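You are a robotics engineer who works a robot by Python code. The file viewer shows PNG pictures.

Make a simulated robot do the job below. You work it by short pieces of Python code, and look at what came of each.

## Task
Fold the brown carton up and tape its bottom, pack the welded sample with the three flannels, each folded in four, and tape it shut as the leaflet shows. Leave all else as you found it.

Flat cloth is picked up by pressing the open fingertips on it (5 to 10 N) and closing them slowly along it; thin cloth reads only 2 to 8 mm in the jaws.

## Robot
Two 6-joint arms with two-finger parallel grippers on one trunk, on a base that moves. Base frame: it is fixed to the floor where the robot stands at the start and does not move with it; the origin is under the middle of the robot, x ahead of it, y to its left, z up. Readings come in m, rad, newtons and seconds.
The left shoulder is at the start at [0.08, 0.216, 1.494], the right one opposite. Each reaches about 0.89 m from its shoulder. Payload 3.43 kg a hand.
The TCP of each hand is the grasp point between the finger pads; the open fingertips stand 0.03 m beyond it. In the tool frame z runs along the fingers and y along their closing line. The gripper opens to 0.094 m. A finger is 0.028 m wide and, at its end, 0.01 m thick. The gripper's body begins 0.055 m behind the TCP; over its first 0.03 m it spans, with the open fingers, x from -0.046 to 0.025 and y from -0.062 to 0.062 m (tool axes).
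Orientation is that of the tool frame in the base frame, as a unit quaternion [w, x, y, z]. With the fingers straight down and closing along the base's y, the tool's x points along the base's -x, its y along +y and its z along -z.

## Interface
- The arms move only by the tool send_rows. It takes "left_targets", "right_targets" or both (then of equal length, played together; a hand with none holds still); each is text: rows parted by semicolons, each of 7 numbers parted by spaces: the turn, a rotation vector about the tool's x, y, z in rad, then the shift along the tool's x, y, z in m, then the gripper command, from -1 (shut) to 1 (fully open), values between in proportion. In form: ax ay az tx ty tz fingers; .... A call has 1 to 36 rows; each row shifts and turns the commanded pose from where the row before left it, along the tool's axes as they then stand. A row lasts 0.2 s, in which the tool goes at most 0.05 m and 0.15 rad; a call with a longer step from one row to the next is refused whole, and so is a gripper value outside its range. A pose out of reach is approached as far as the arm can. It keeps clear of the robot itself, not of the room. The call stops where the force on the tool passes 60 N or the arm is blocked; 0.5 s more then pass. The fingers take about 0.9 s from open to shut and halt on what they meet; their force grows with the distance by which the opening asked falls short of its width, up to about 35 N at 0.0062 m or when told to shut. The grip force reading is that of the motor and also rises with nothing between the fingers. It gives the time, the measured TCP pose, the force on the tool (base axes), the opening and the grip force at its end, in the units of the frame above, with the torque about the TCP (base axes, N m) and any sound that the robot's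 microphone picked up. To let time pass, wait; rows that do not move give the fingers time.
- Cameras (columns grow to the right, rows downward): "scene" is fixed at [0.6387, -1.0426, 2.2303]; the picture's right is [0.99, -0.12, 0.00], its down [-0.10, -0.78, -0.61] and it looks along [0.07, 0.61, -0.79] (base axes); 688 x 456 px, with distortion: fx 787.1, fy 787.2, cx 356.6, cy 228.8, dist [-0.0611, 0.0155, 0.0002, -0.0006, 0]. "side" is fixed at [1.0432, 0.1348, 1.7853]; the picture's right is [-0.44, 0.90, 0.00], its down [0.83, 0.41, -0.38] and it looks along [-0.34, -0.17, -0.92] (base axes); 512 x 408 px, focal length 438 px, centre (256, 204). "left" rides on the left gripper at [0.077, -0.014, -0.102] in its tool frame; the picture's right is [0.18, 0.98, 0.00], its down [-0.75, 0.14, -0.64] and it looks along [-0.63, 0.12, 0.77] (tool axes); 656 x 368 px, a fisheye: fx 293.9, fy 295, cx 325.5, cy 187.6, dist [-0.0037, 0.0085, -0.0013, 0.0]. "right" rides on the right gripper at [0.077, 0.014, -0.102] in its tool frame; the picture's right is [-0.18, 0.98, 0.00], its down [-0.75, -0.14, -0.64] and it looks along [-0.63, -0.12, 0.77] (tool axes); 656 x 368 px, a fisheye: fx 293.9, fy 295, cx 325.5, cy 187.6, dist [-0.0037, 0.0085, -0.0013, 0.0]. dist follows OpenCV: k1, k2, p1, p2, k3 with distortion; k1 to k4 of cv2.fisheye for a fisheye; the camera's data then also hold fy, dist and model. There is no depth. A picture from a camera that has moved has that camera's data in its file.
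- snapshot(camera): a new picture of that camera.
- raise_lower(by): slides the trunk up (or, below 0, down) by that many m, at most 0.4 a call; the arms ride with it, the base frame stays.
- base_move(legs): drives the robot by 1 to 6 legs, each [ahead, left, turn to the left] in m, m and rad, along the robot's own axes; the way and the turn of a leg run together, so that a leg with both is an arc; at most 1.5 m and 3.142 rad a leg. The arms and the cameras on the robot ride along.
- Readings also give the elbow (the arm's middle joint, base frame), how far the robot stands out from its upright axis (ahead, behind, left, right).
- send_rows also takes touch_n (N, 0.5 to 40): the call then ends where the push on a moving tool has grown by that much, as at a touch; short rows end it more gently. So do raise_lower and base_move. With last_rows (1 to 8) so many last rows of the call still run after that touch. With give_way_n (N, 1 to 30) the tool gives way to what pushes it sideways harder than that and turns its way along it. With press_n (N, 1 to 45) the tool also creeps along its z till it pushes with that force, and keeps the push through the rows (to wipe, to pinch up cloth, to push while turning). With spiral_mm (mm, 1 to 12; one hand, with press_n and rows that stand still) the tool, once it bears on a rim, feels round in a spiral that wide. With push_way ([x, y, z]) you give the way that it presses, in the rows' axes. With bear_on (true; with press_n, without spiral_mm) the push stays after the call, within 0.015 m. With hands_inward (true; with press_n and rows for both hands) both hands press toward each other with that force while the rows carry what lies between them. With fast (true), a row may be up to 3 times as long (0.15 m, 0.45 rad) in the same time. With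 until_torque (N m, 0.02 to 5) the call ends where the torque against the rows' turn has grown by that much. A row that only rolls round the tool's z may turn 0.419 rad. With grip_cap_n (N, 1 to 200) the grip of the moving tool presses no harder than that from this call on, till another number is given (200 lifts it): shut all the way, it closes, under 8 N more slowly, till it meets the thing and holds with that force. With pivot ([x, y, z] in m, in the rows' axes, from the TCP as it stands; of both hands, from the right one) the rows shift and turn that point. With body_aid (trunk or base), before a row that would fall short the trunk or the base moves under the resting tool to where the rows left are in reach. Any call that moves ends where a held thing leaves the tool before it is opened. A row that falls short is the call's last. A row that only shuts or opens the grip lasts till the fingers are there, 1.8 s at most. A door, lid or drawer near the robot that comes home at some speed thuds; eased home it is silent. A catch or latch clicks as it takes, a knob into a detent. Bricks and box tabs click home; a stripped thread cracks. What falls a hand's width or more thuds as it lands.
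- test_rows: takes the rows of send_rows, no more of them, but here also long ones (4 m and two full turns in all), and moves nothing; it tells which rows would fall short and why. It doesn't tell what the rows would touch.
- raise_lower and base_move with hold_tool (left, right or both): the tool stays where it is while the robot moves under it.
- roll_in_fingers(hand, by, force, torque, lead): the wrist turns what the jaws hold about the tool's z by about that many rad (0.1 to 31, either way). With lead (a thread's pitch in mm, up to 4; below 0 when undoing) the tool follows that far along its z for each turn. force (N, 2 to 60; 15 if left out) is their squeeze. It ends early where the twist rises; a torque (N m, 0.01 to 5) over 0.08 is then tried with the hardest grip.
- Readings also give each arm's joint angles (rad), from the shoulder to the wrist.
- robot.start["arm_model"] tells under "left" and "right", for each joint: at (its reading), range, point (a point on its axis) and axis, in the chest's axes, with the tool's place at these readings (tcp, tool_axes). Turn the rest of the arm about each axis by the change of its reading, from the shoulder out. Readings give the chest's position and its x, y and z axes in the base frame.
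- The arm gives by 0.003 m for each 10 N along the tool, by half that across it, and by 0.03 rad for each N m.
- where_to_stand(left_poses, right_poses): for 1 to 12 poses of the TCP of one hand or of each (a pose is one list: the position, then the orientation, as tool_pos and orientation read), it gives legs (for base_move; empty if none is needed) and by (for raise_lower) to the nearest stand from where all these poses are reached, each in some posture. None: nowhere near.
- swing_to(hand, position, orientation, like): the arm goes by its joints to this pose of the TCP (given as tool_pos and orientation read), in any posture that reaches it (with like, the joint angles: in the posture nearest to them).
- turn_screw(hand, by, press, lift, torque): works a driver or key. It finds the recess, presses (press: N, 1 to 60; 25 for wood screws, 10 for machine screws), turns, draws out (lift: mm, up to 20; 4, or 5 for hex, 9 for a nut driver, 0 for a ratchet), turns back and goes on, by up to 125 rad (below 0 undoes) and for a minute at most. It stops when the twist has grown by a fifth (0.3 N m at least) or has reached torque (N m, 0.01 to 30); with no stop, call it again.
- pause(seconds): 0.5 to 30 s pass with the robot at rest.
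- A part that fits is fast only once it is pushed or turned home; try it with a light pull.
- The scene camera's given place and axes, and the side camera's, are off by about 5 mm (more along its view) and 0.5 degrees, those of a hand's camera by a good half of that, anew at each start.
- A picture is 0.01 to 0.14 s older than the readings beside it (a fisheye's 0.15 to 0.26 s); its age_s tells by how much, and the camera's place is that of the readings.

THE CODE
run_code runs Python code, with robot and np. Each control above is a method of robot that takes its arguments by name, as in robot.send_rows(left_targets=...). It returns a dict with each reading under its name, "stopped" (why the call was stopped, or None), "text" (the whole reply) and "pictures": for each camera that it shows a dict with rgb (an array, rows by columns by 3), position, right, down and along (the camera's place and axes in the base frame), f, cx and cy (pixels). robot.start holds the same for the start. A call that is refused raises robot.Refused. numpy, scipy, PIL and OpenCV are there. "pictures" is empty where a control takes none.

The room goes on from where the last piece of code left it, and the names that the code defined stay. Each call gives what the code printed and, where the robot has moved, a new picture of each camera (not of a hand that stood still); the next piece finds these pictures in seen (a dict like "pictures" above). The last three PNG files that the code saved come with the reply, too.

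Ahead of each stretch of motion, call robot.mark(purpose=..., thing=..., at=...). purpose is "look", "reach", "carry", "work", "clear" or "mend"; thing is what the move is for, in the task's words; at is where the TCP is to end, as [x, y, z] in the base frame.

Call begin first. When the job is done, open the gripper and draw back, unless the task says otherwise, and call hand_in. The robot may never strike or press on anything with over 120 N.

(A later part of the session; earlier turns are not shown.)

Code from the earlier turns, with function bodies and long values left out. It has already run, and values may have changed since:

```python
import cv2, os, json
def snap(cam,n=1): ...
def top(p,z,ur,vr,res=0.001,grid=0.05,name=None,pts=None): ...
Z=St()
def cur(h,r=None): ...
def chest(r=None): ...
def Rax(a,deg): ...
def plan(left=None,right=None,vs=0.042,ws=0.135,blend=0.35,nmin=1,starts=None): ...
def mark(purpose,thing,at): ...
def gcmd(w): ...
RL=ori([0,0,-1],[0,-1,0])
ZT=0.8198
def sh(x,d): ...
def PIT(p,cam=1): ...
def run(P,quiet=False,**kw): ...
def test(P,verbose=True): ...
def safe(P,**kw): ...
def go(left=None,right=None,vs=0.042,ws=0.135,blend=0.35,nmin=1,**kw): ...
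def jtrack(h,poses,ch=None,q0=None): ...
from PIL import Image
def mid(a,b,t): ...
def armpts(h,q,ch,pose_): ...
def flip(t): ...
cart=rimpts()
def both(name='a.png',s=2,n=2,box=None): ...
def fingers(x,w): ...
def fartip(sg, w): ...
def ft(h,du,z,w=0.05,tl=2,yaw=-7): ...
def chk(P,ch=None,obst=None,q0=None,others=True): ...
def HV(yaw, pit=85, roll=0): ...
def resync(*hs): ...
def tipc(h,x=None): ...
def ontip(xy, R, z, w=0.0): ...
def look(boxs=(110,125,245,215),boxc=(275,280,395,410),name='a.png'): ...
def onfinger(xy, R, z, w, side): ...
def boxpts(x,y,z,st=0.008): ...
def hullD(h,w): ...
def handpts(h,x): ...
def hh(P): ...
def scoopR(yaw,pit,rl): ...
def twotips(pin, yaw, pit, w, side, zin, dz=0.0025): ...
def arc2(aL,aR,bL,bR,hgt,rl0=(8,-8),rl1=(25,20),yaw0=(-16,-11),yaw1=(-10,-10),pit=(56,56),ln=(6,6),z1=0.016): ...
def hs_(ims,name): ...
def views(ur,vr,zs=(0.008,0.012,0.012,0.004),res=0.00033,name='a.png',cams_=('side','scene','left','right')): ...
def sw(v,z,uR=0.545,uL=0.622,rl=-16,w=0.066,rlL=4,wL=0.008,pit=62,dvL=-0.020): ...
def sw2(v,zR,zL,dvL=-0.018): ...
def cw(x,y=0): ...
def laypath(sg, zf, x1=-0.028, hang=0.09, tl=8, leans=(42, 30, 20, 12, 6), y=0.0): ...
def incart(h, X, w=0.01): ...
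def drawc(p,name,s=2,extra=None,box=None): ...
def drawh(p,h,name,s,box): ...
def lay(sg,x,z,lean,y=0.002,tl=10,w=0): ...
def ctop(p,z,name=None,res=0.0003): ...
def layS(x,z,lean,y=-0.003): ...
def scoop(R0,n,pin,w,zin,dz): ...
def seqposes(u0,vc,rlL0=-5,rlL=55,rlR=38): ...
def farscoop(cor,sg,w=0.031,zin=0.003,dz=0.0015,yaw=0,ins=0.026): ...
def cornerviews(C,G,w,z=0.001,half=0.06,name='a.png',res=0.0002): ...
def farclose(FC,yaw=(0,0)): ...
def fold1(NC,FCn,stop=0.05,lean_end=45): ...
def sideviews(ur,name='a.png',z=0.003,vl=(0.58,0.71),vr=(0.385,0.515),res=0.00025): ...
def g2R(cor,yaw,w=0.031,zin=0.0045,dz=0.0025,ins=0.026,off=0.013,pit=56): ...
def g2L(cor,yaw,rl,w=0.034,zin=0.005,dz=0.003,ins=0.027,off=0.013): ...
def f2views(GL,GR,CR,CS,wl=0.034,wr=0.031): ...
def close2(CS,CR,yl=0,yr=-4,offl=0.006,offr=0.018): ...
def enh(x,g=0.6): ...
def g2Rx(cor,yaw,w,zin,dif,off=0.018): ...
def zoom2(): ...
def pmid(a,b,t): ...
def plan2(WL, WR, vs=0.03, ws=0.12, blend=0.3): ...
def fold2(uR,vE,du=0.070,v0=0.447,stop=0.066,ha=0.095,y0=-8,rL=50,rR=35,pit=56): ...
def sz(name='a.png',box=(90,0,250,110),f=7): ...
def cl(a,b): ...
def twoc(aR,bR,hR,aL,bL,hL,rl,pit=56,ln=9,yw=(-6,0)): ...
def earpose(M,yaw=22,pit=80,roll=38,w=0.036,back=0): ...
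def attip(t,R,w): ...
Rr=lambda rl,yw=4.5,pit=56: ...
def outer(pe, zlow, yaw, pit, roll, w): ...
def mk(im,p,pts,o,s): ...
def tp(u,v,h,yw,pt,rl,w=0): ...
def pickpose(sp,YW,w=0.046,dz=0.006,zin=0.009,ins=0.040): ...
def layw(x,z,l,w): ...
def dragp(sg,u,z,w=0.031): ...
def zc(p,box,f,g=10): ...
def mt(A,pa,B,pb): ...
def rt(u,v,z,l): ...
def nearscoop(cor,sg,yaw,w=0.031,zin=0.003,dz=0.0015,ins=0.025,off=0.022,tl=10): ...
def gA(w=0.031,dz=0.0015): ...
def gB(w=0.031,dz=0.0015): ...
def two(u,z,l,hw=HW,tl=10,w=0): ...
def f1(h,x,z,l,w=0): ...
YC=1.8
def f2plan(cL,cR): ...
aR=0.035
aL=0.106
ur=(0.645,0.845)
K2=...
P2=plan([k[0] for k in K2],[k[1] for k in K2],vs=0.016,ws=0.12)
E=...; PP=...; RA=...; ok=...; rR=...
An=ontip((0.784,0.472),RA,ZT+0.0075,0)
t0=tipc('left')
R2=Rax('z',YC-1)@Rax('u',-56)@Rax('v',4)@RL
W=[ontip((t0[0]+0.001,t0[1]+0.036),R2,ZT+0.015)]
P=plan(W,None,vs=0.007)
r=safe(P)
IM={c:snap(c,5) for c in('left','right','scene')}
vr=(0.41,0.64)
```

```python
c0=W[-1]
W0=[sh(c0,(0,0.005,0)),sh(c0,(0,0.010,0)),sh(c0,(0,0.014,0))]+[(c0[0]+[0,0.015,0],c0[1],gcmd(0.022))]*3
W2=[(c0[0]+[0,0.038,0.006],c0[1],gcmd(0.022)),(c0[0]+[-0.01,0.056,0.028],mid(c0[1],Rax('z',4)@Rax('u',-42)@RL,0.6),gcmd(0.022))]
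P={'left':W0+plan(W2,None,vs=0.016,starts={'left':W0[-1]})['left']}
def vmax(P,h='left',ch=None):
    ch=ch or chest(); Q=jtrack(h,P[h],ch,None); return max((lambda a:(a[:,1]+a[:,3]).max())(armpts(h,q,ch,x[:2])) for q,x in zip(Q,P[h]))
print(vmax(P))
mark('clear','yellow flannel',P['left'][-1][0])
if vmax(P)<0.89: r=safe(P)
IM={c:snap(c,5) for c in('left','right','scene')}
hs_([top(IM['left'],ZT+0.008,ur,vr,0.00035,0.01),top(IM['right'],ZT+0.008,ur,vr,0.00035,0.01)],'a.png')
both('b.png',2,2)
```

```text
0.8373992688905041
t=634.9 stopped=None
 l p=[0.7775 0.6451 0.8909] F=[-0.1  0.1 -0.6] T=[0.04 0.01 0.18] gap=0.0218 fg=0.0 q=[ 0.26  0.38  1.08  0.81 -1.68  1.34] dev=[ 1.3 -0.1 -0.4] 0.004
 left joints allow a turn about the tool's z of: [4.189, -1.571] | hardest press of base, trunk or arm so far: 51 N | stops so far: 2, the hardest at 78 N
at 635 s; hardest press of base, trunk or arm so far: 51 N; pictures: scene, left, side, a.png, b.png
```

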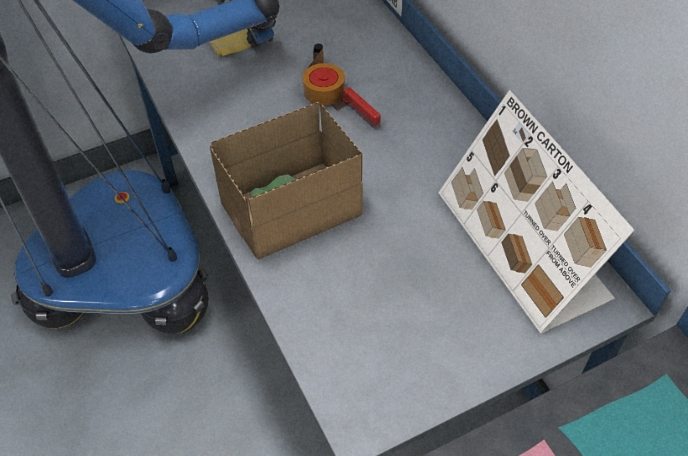

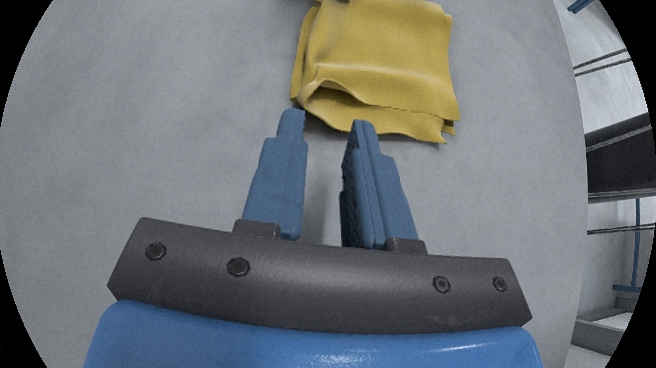

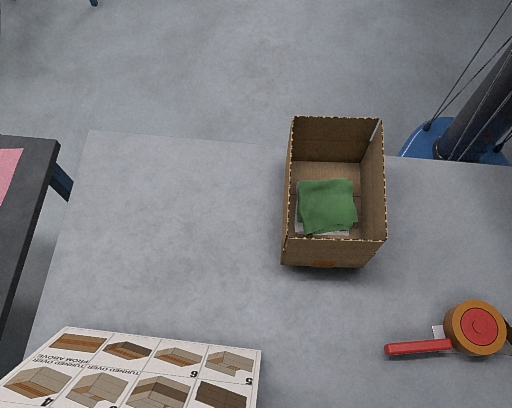

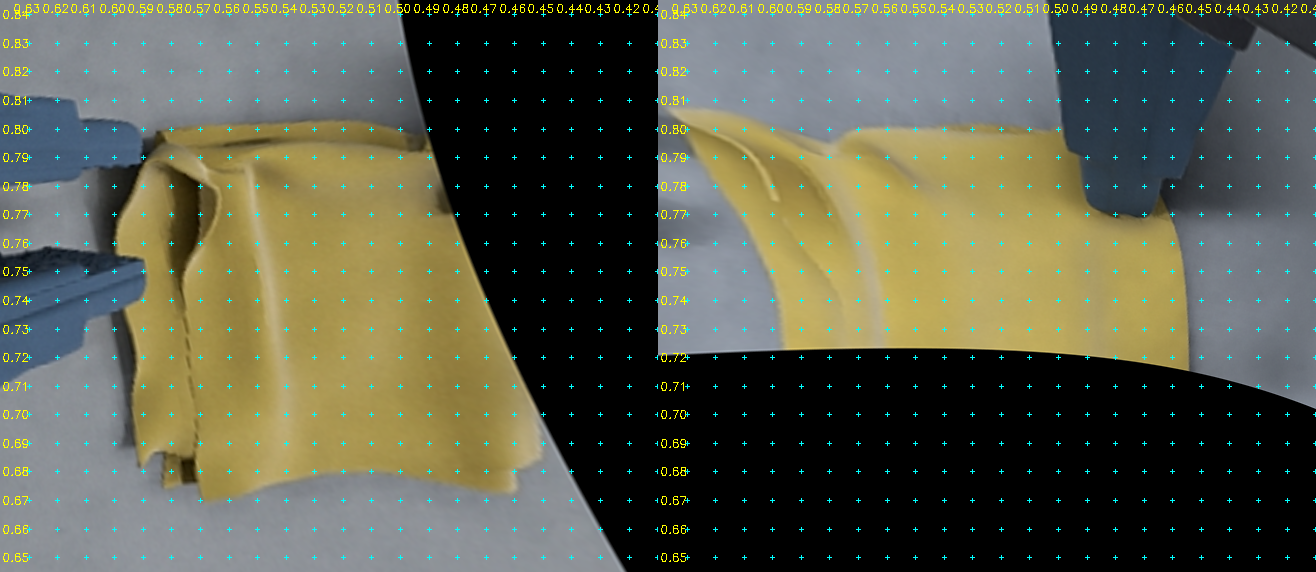

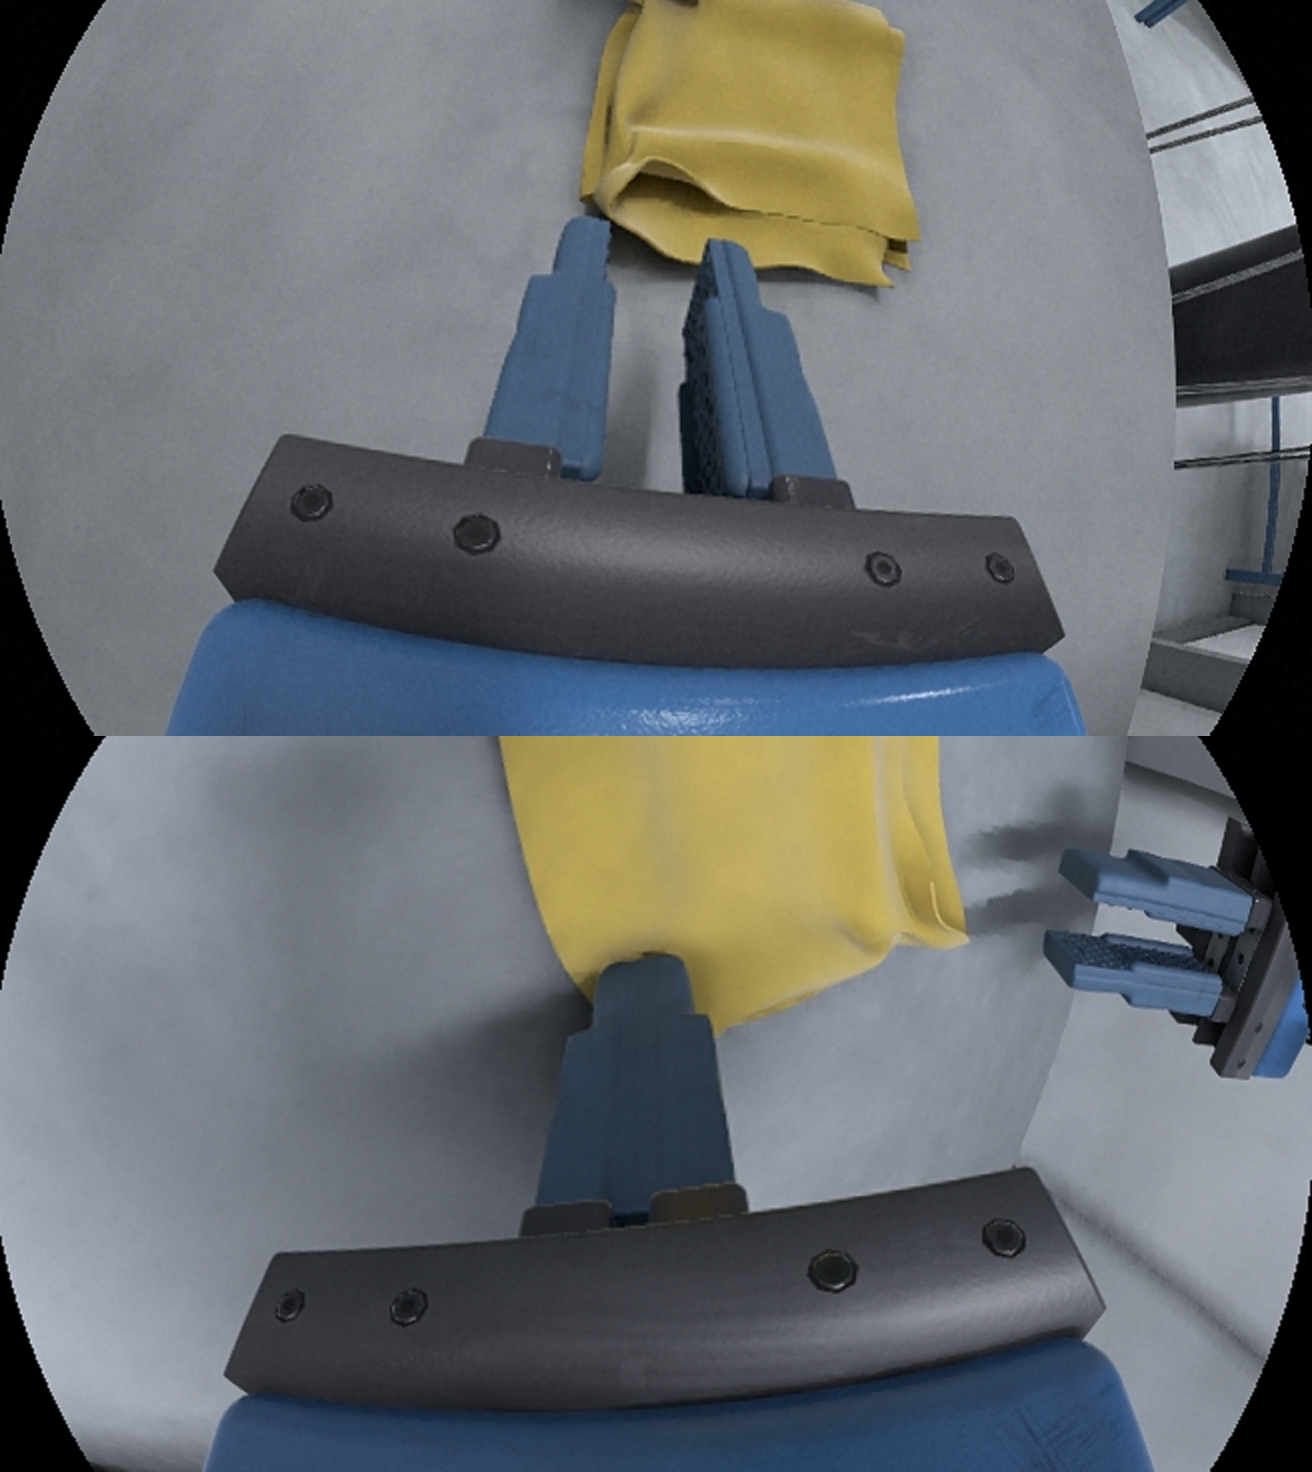

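```python
print([ (f[f[:,2].argmin()]-[0,0,ZT]).round(4) for f in fingers(cur('right'),0.0)], Z.r['right_wrist_force'])
# earlier readings: bare table 0.0013-0.0014, two layers 0.0022 (8 N shared)
sp=np.array([0.742,0.4565]); YW=5
def pk(w,dz,ins=0.046): return pickpose(sp,YW,w,dz=dz,zin=0.007,ins=ins)
for w,dz in((0.054,0.0032),(0.03,0.003),(0.012,0.002)):
    x=pk(w,dz); print(x[0].round(4),[ (f[f[:,2].argmin()]-[0,0,ZT]).round(4) for f in fingers(x,w)])
```

```text
[array([0.7704, 0.4792, 0.0079]), array([0.771 , 0.4731, 0.0045])] [0.1, 0.4, 7.4]
[0.7389 0.4736 0.8559] [array([0.724 , 0.5021, 0.007 ]), array([0.7288, 0.4464, 0.0039])]
[0.7379 0.4846 0.856 ] [array([0.724 , 0.5021, 0.007 ]), array([0.7267, 0.4703, 0.0042])]
[0.7373 0.4924 0.8564] [array([0.724 , 0.5021, 0.007 ]), array([0.7256, 0.4832, 0.0051])]
at 635 s; hardest press of base, trunk or arm so far: 51 N; pictures: none, as the robot has not moved
```

```python
resync('right')
pp=pk(0.054,0.0025)
p0,R0_=cur('right')
W=[(p0-R0_[:,2]*0.022+[0,0,0.004],R0_,-1),
   (pp[0]+[0.012,-0.002,0.038],mid(R0_,pp[1],0.75),gcmd(0.045)),
   (pp[0]+[0,0,0.020],pp[1],pp[2]),(pp[0]+[0,0,0.004],pp[1],pp[2])]
P=plan(right=W,vs=0.02,ws=0.11,nmin=9); chk(P)
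mark('reach','yellow flannel',pp[0])
r=safe(P)
pl=snap('left',3); pr=snap('right',3)
pts=[X for f in fingers(pp,0.054) for X in f[[0,3]]]
hs_([top(pl,ZT+0.008,ur,vr,0.00035,0.01,pts=pts),top(pr,ZT+0.008,ur,vr,0.00035,0.01,pts=pts)],'a.png')
Image.fromarray(cv2.resize(pr['rgb'][0:250,180:600],None,fx=3,fy=3,interpolation=cv2.INTER_CUBIC)).save('b.png')
```

```text
right mar [1.38 1.48 1.03 2.28 0.42 2.6 ]  min|q6| 1.36 maxdq 0.11 Dmax 0.624 end [-0.49  0.33  1.26  0.02 -1.53  0.4 ] | carton 0.258@1 mast 0.085 lowest 0.0086
arms 0.080@8 of 9 (end 0.080)
t=637.2 stopped=None
 r p=[0.7383 0.4736 0.8566] F=[-1.2  1.4  2. ] T=[-0.07 -0.11  0.01] gap=0.0525 fg=0.0 q=[-0.49  0.33  1.26  0.02 -1.52  0.4 ] dev=[-0.6 -0.4 -3.7] 0.005
 right joints allow a turn about the tool's z of: [2.618, -3.316] | hardest press of base, trunk or arm so far: 51 N | stops so far: 2, the hardest at 78 N
at 637 s; hardest press of base, trunk or arm so far: 51 N; pictures: scene, right, side, a.png, b.png
```

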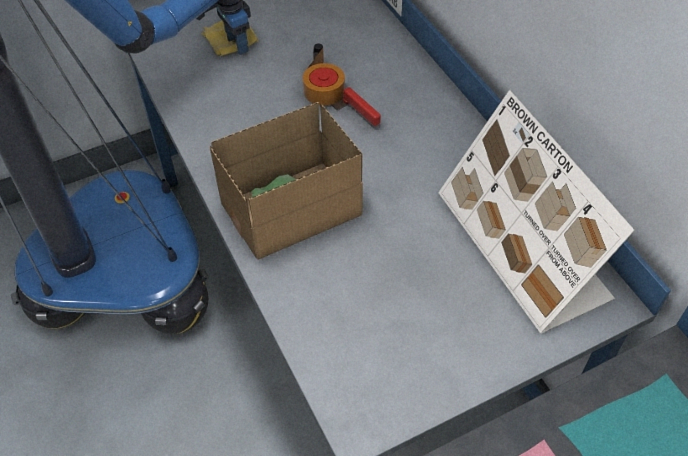

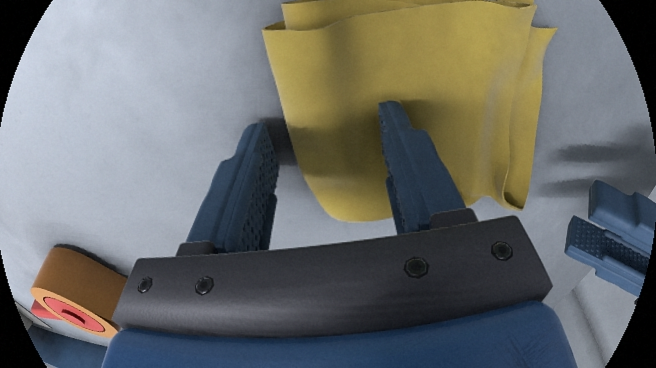

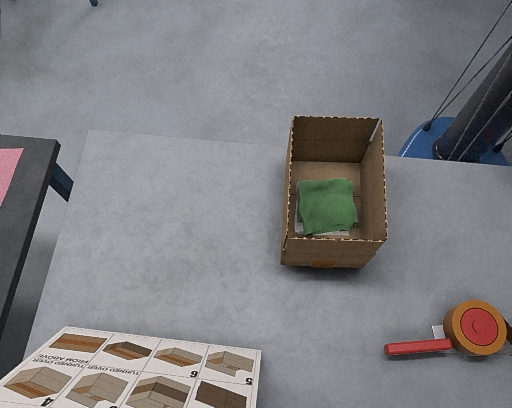

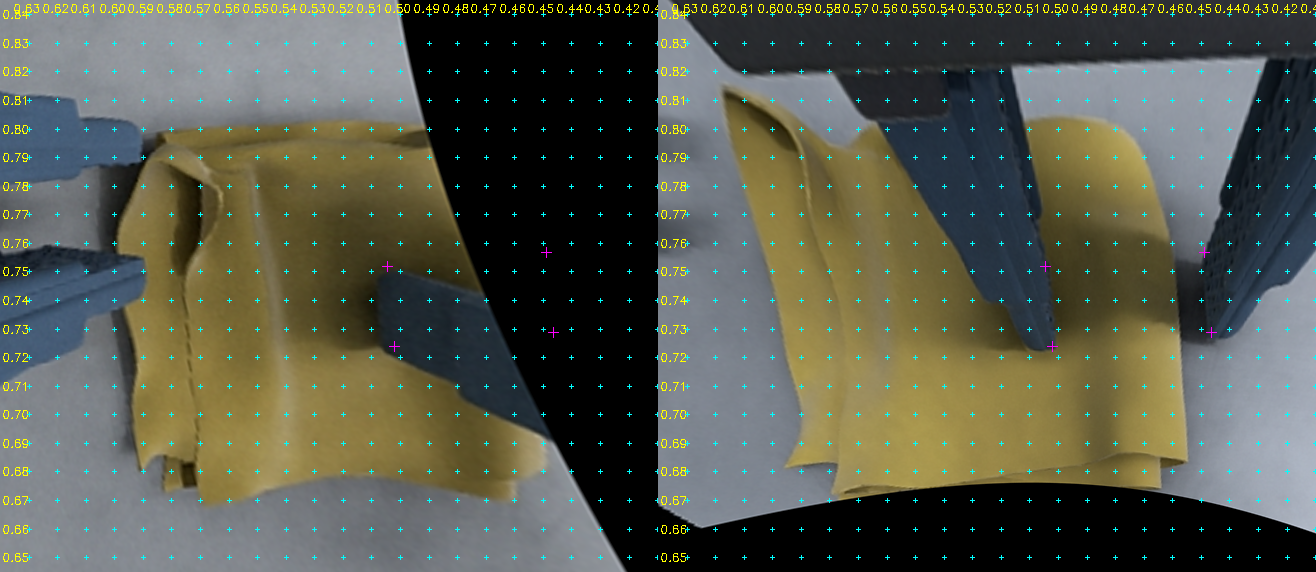

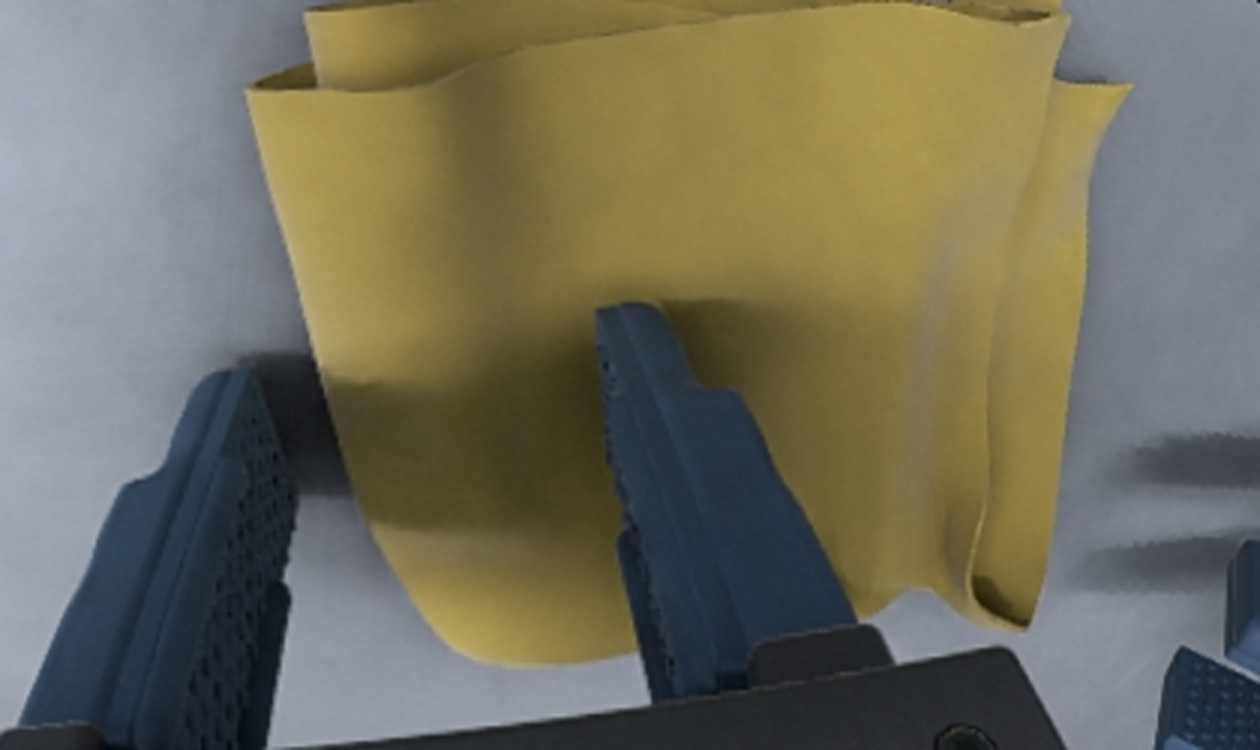

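```python
seq=[(0.054,0.0025,0)]*3+[(0.047,0.0025,-0.002),(0.040,0.0025,-0.003),(0.033,0.0024,-0.004),(0.027,0.0023,-0.004),(0.021,0.0022,-0.004),(0.016,0.002,-0.004),(0.011,0.0016,-0.004),(0.009,0.0014,-0.003)]
X=[]
for i,(w,dz,s_) in enumerate(seq):
    q=pk(w,dz,0.046+s_); X.append((q[0]+[0,0,0.004],q[1],q[2] if i<9 else -1))
mark('reach','yellow flannel',X[-1][0])
r=run({'right':X},press_n=9)
print([ (f[f[:,2].argmin()]-[0,0,ZT]).round(4) for f in fingers(cur('right'),r['right_finger_gap'])])
pl=snap('left',3); pr=snap('right',3)
hs_([top(pl,ZT+0.008,ur,vr,0.00035,0.01),top(pr,ZT+0.008,ur,vr,0.00035,0.01)],'a.png')
Image.fromarray(cv2.resize(pr['rgb'][0:250,180:600],None,fx=3,fy=3,interpolation=cv2.INTER_CUBIC)).save('b.png'); sz('c.png',(190,0,290,70),11)
```

```text
t=639.9 stopped=None
 r p=[0.7387 0.4915 0.853 ] F=[-1.8 -2.2  8.1] T=[ 0.05 -0.21 -0.03] gap=0.0098 fg=34.9 q=[-0.5   0.34  1.22  0.08 -1.47  0.41]
 right joints allow a turn about the tool's z of: [2.443, -3.316] | hardest press of base, trunk or arm so far: 51 N | stops so far: 2, the hardest at 78 N
[array([0.7255, 0.4995, 0.0033]), array([0.7269, 0.4828, 0.002 ])]
at 640 s; hardest press of base, trunk or arm so far: 51 N; pictures: scene, right, side, a.png, b.png, c.png
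```

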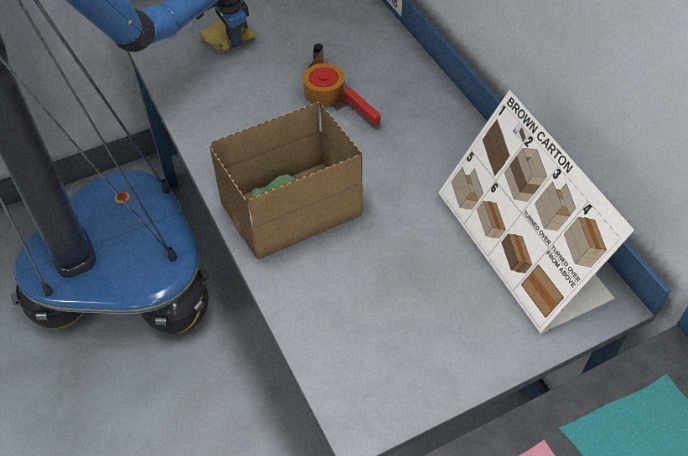

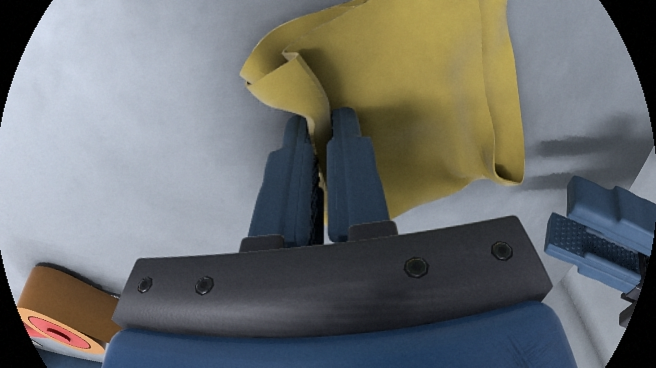

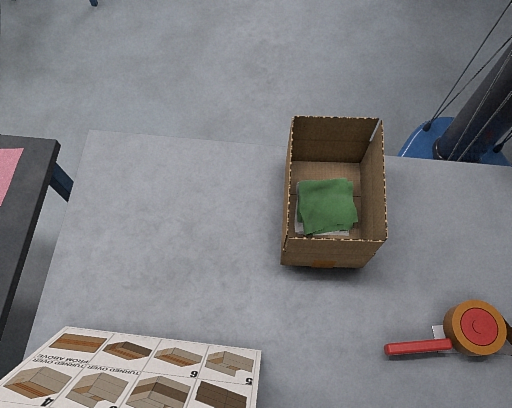

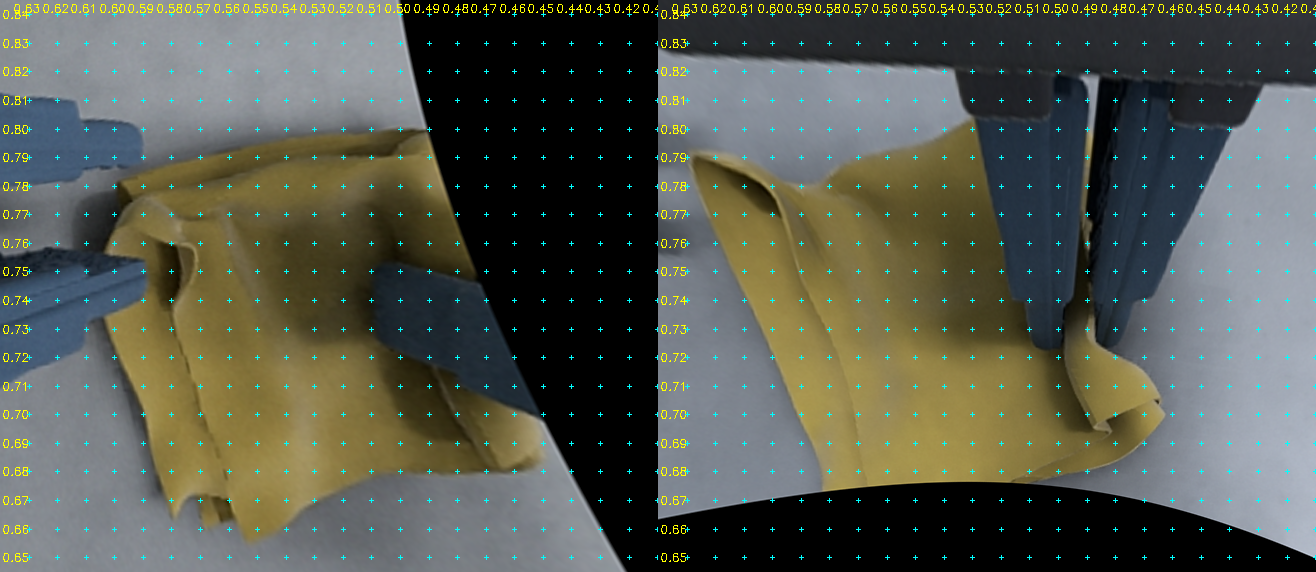

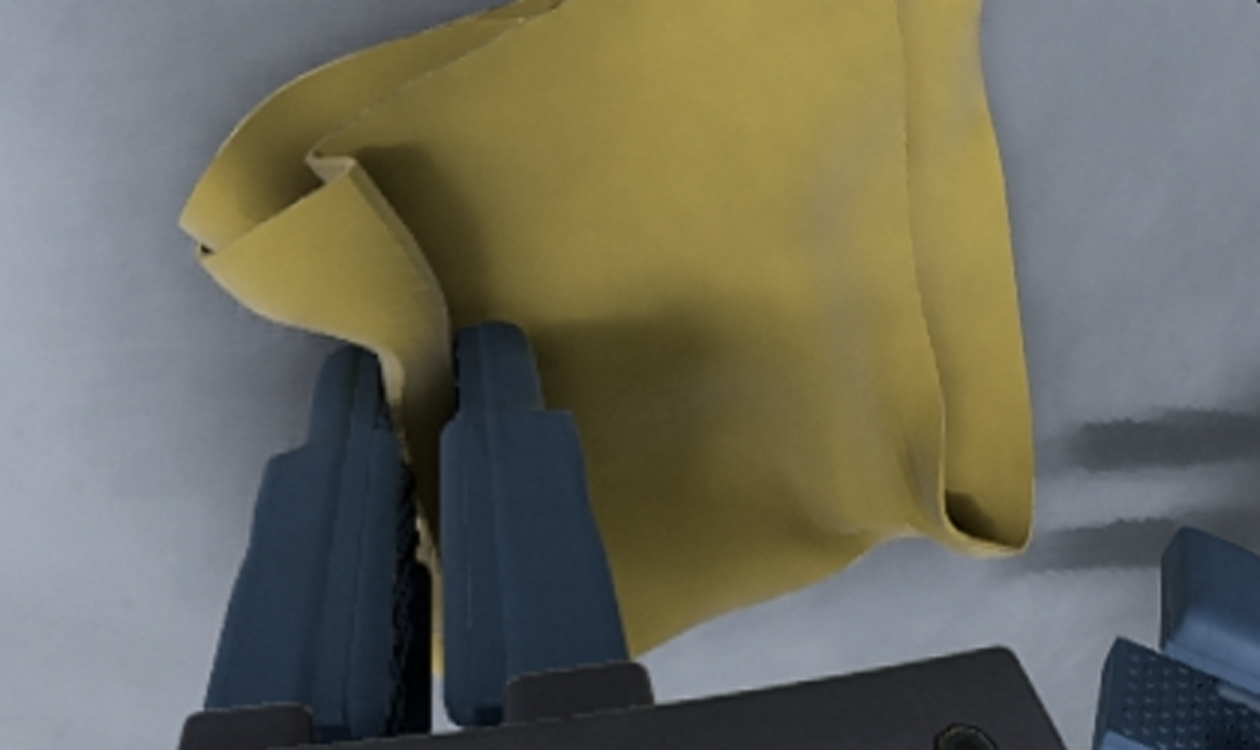

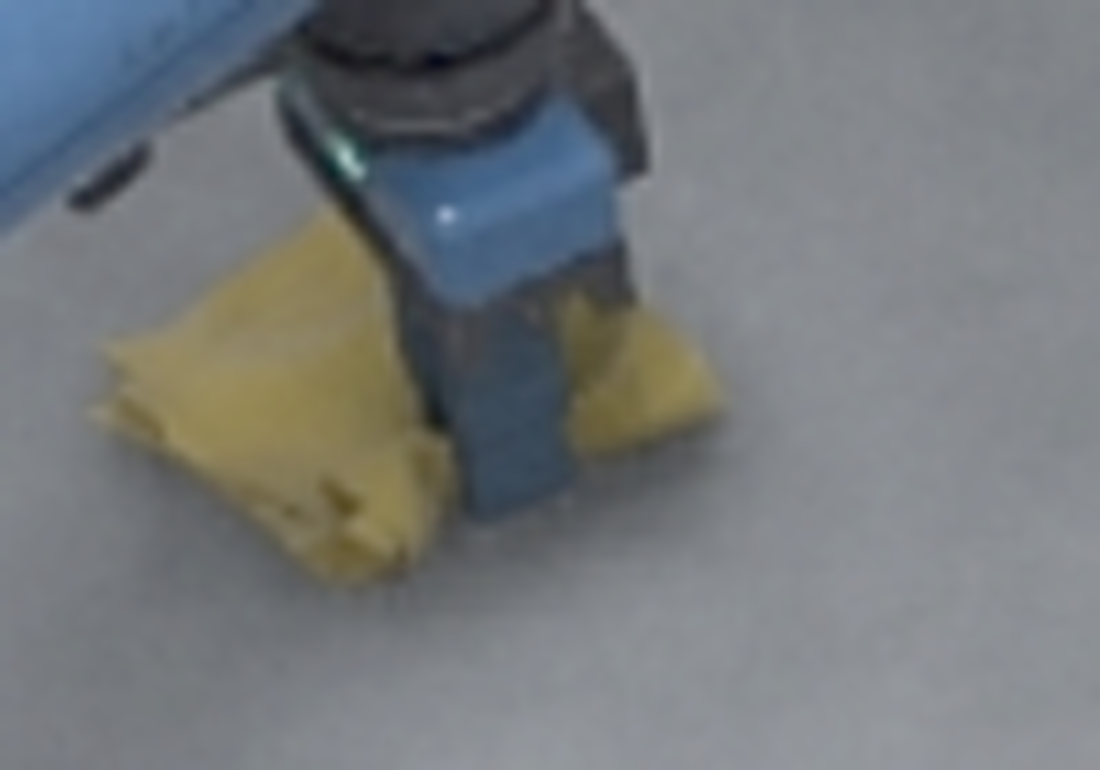

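```python
resync('right')
p0,R0=cur('right'); t0=p0+R0[:,2]*0.03
dv=Rax('z',12)@np.array([0,1,0.]); zz=np.array([0,0,1.])
W=[attip(t0+dv*0.003+zz*0.02,R0,0),attip(t0+dv*0.014+zz*0.052,HV(YW,85,6),0)]
mark('carry','yellow flannel',lay(-1,-0.034,0.048,2)[0])
r=go(None,W,vs=0.014)
both('b.png',2,3); sz('c.png',(190,0,290,70),11)
```

```text
t=641.4 stopped=None
 r p=[0.7338 0.5046 0.9012] F=[-1.4  1.2 -0.1] T=[-0.22 -0.11 -0.01] gap=0.0035 fg=35.4 q=[-0.53  0.32  1.4   0.06 -1.6   0.46] dev=[-0.9 -0.6 -3.7] 0.004
 right joints allow a turn about the tool's z of: [2.443, -3.316] | hardest press of base, trunk or arm so far: 51 N | stops so far: 2, the hardest at 78 N
at 641 s; hardest press of base, trunk or arm so far: 51 N; pictures: scene, right, side, b.png, c.png
```

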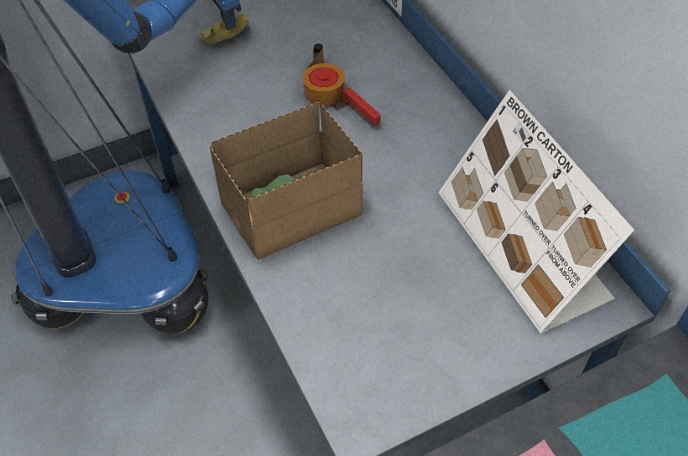

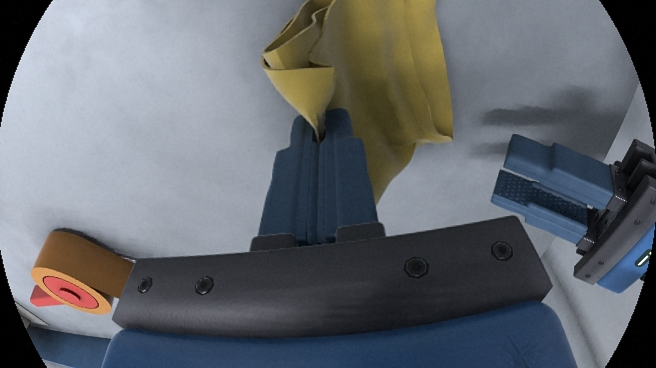

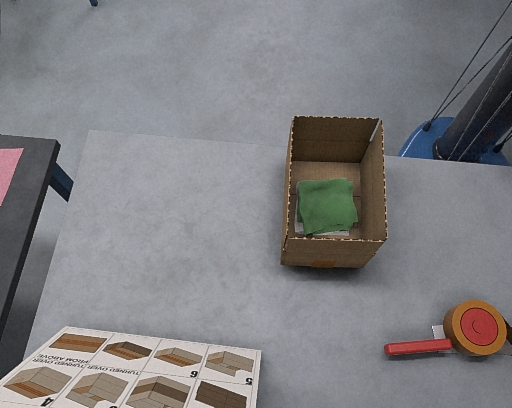

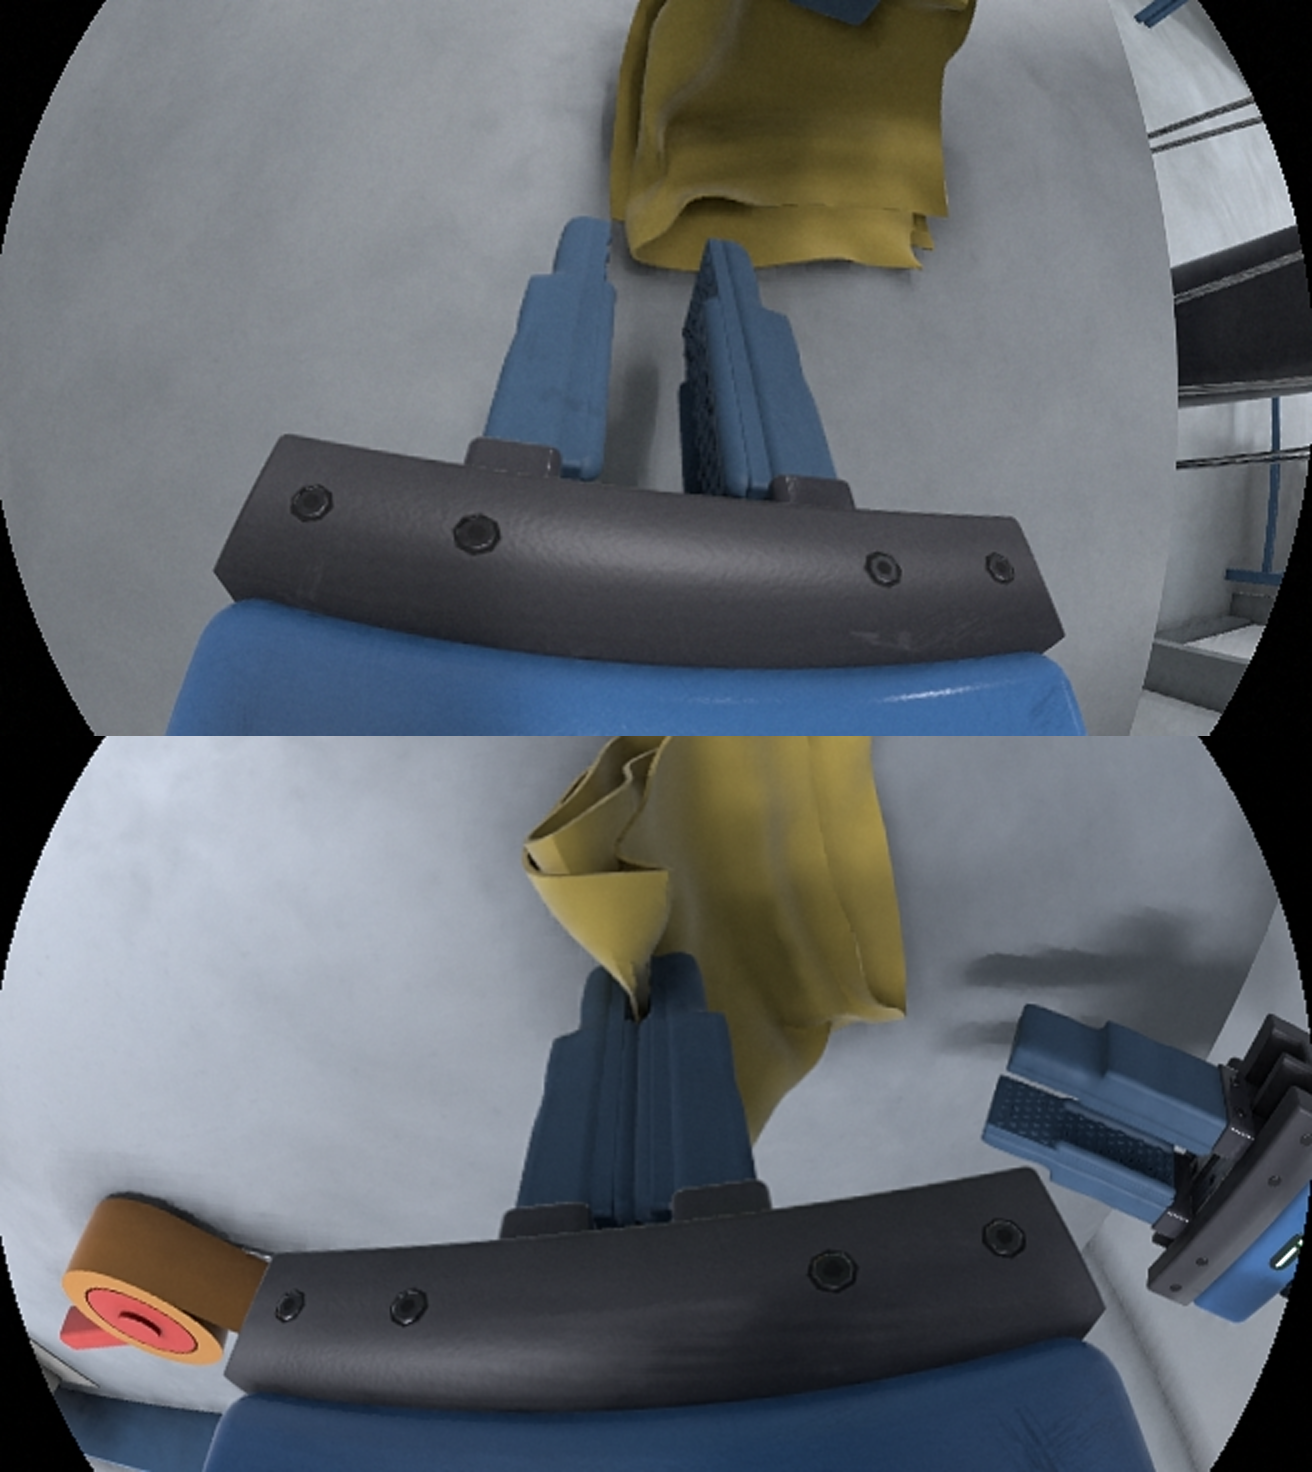

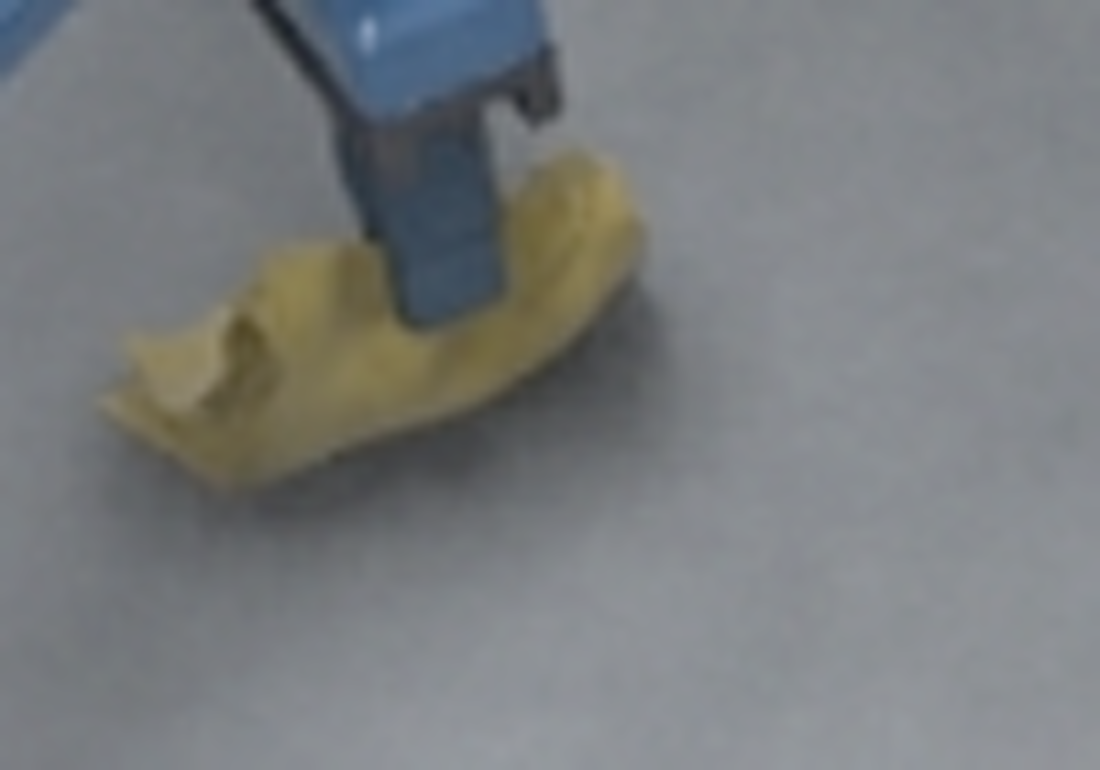

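```python
W=[attip(t0+dv*0.034+zz*0.090,HV(YW,80,6),0)]
r=go(None,W,vs=0.014)
both('b.png',2,3); sz('c.png',(190,0,290,70),11)
```

```text
t=642.6 stopped=None
 r p=[0.7268 0.524  0.938 ] F=[-0.6  0.3 -0.1] T=[ 0.08 -0.06 -0.01] gap=0.0035 fg=34.8 q=[-0.59  0.3   1.54  0.   -1.64  0.52] dev=[-1.1 -0.5 -4.6] 0.002
 right joints allow a turn about the tool's z of: [2.443, -3.491] | hardest press of base, trunk or arm so far: 51 N | stops so far: 2, the hardest at 78 N
at 643 s; hardest press of base, trunk or arm so far: 51 N; pictures: scene, right, side, b.png, c.png
```

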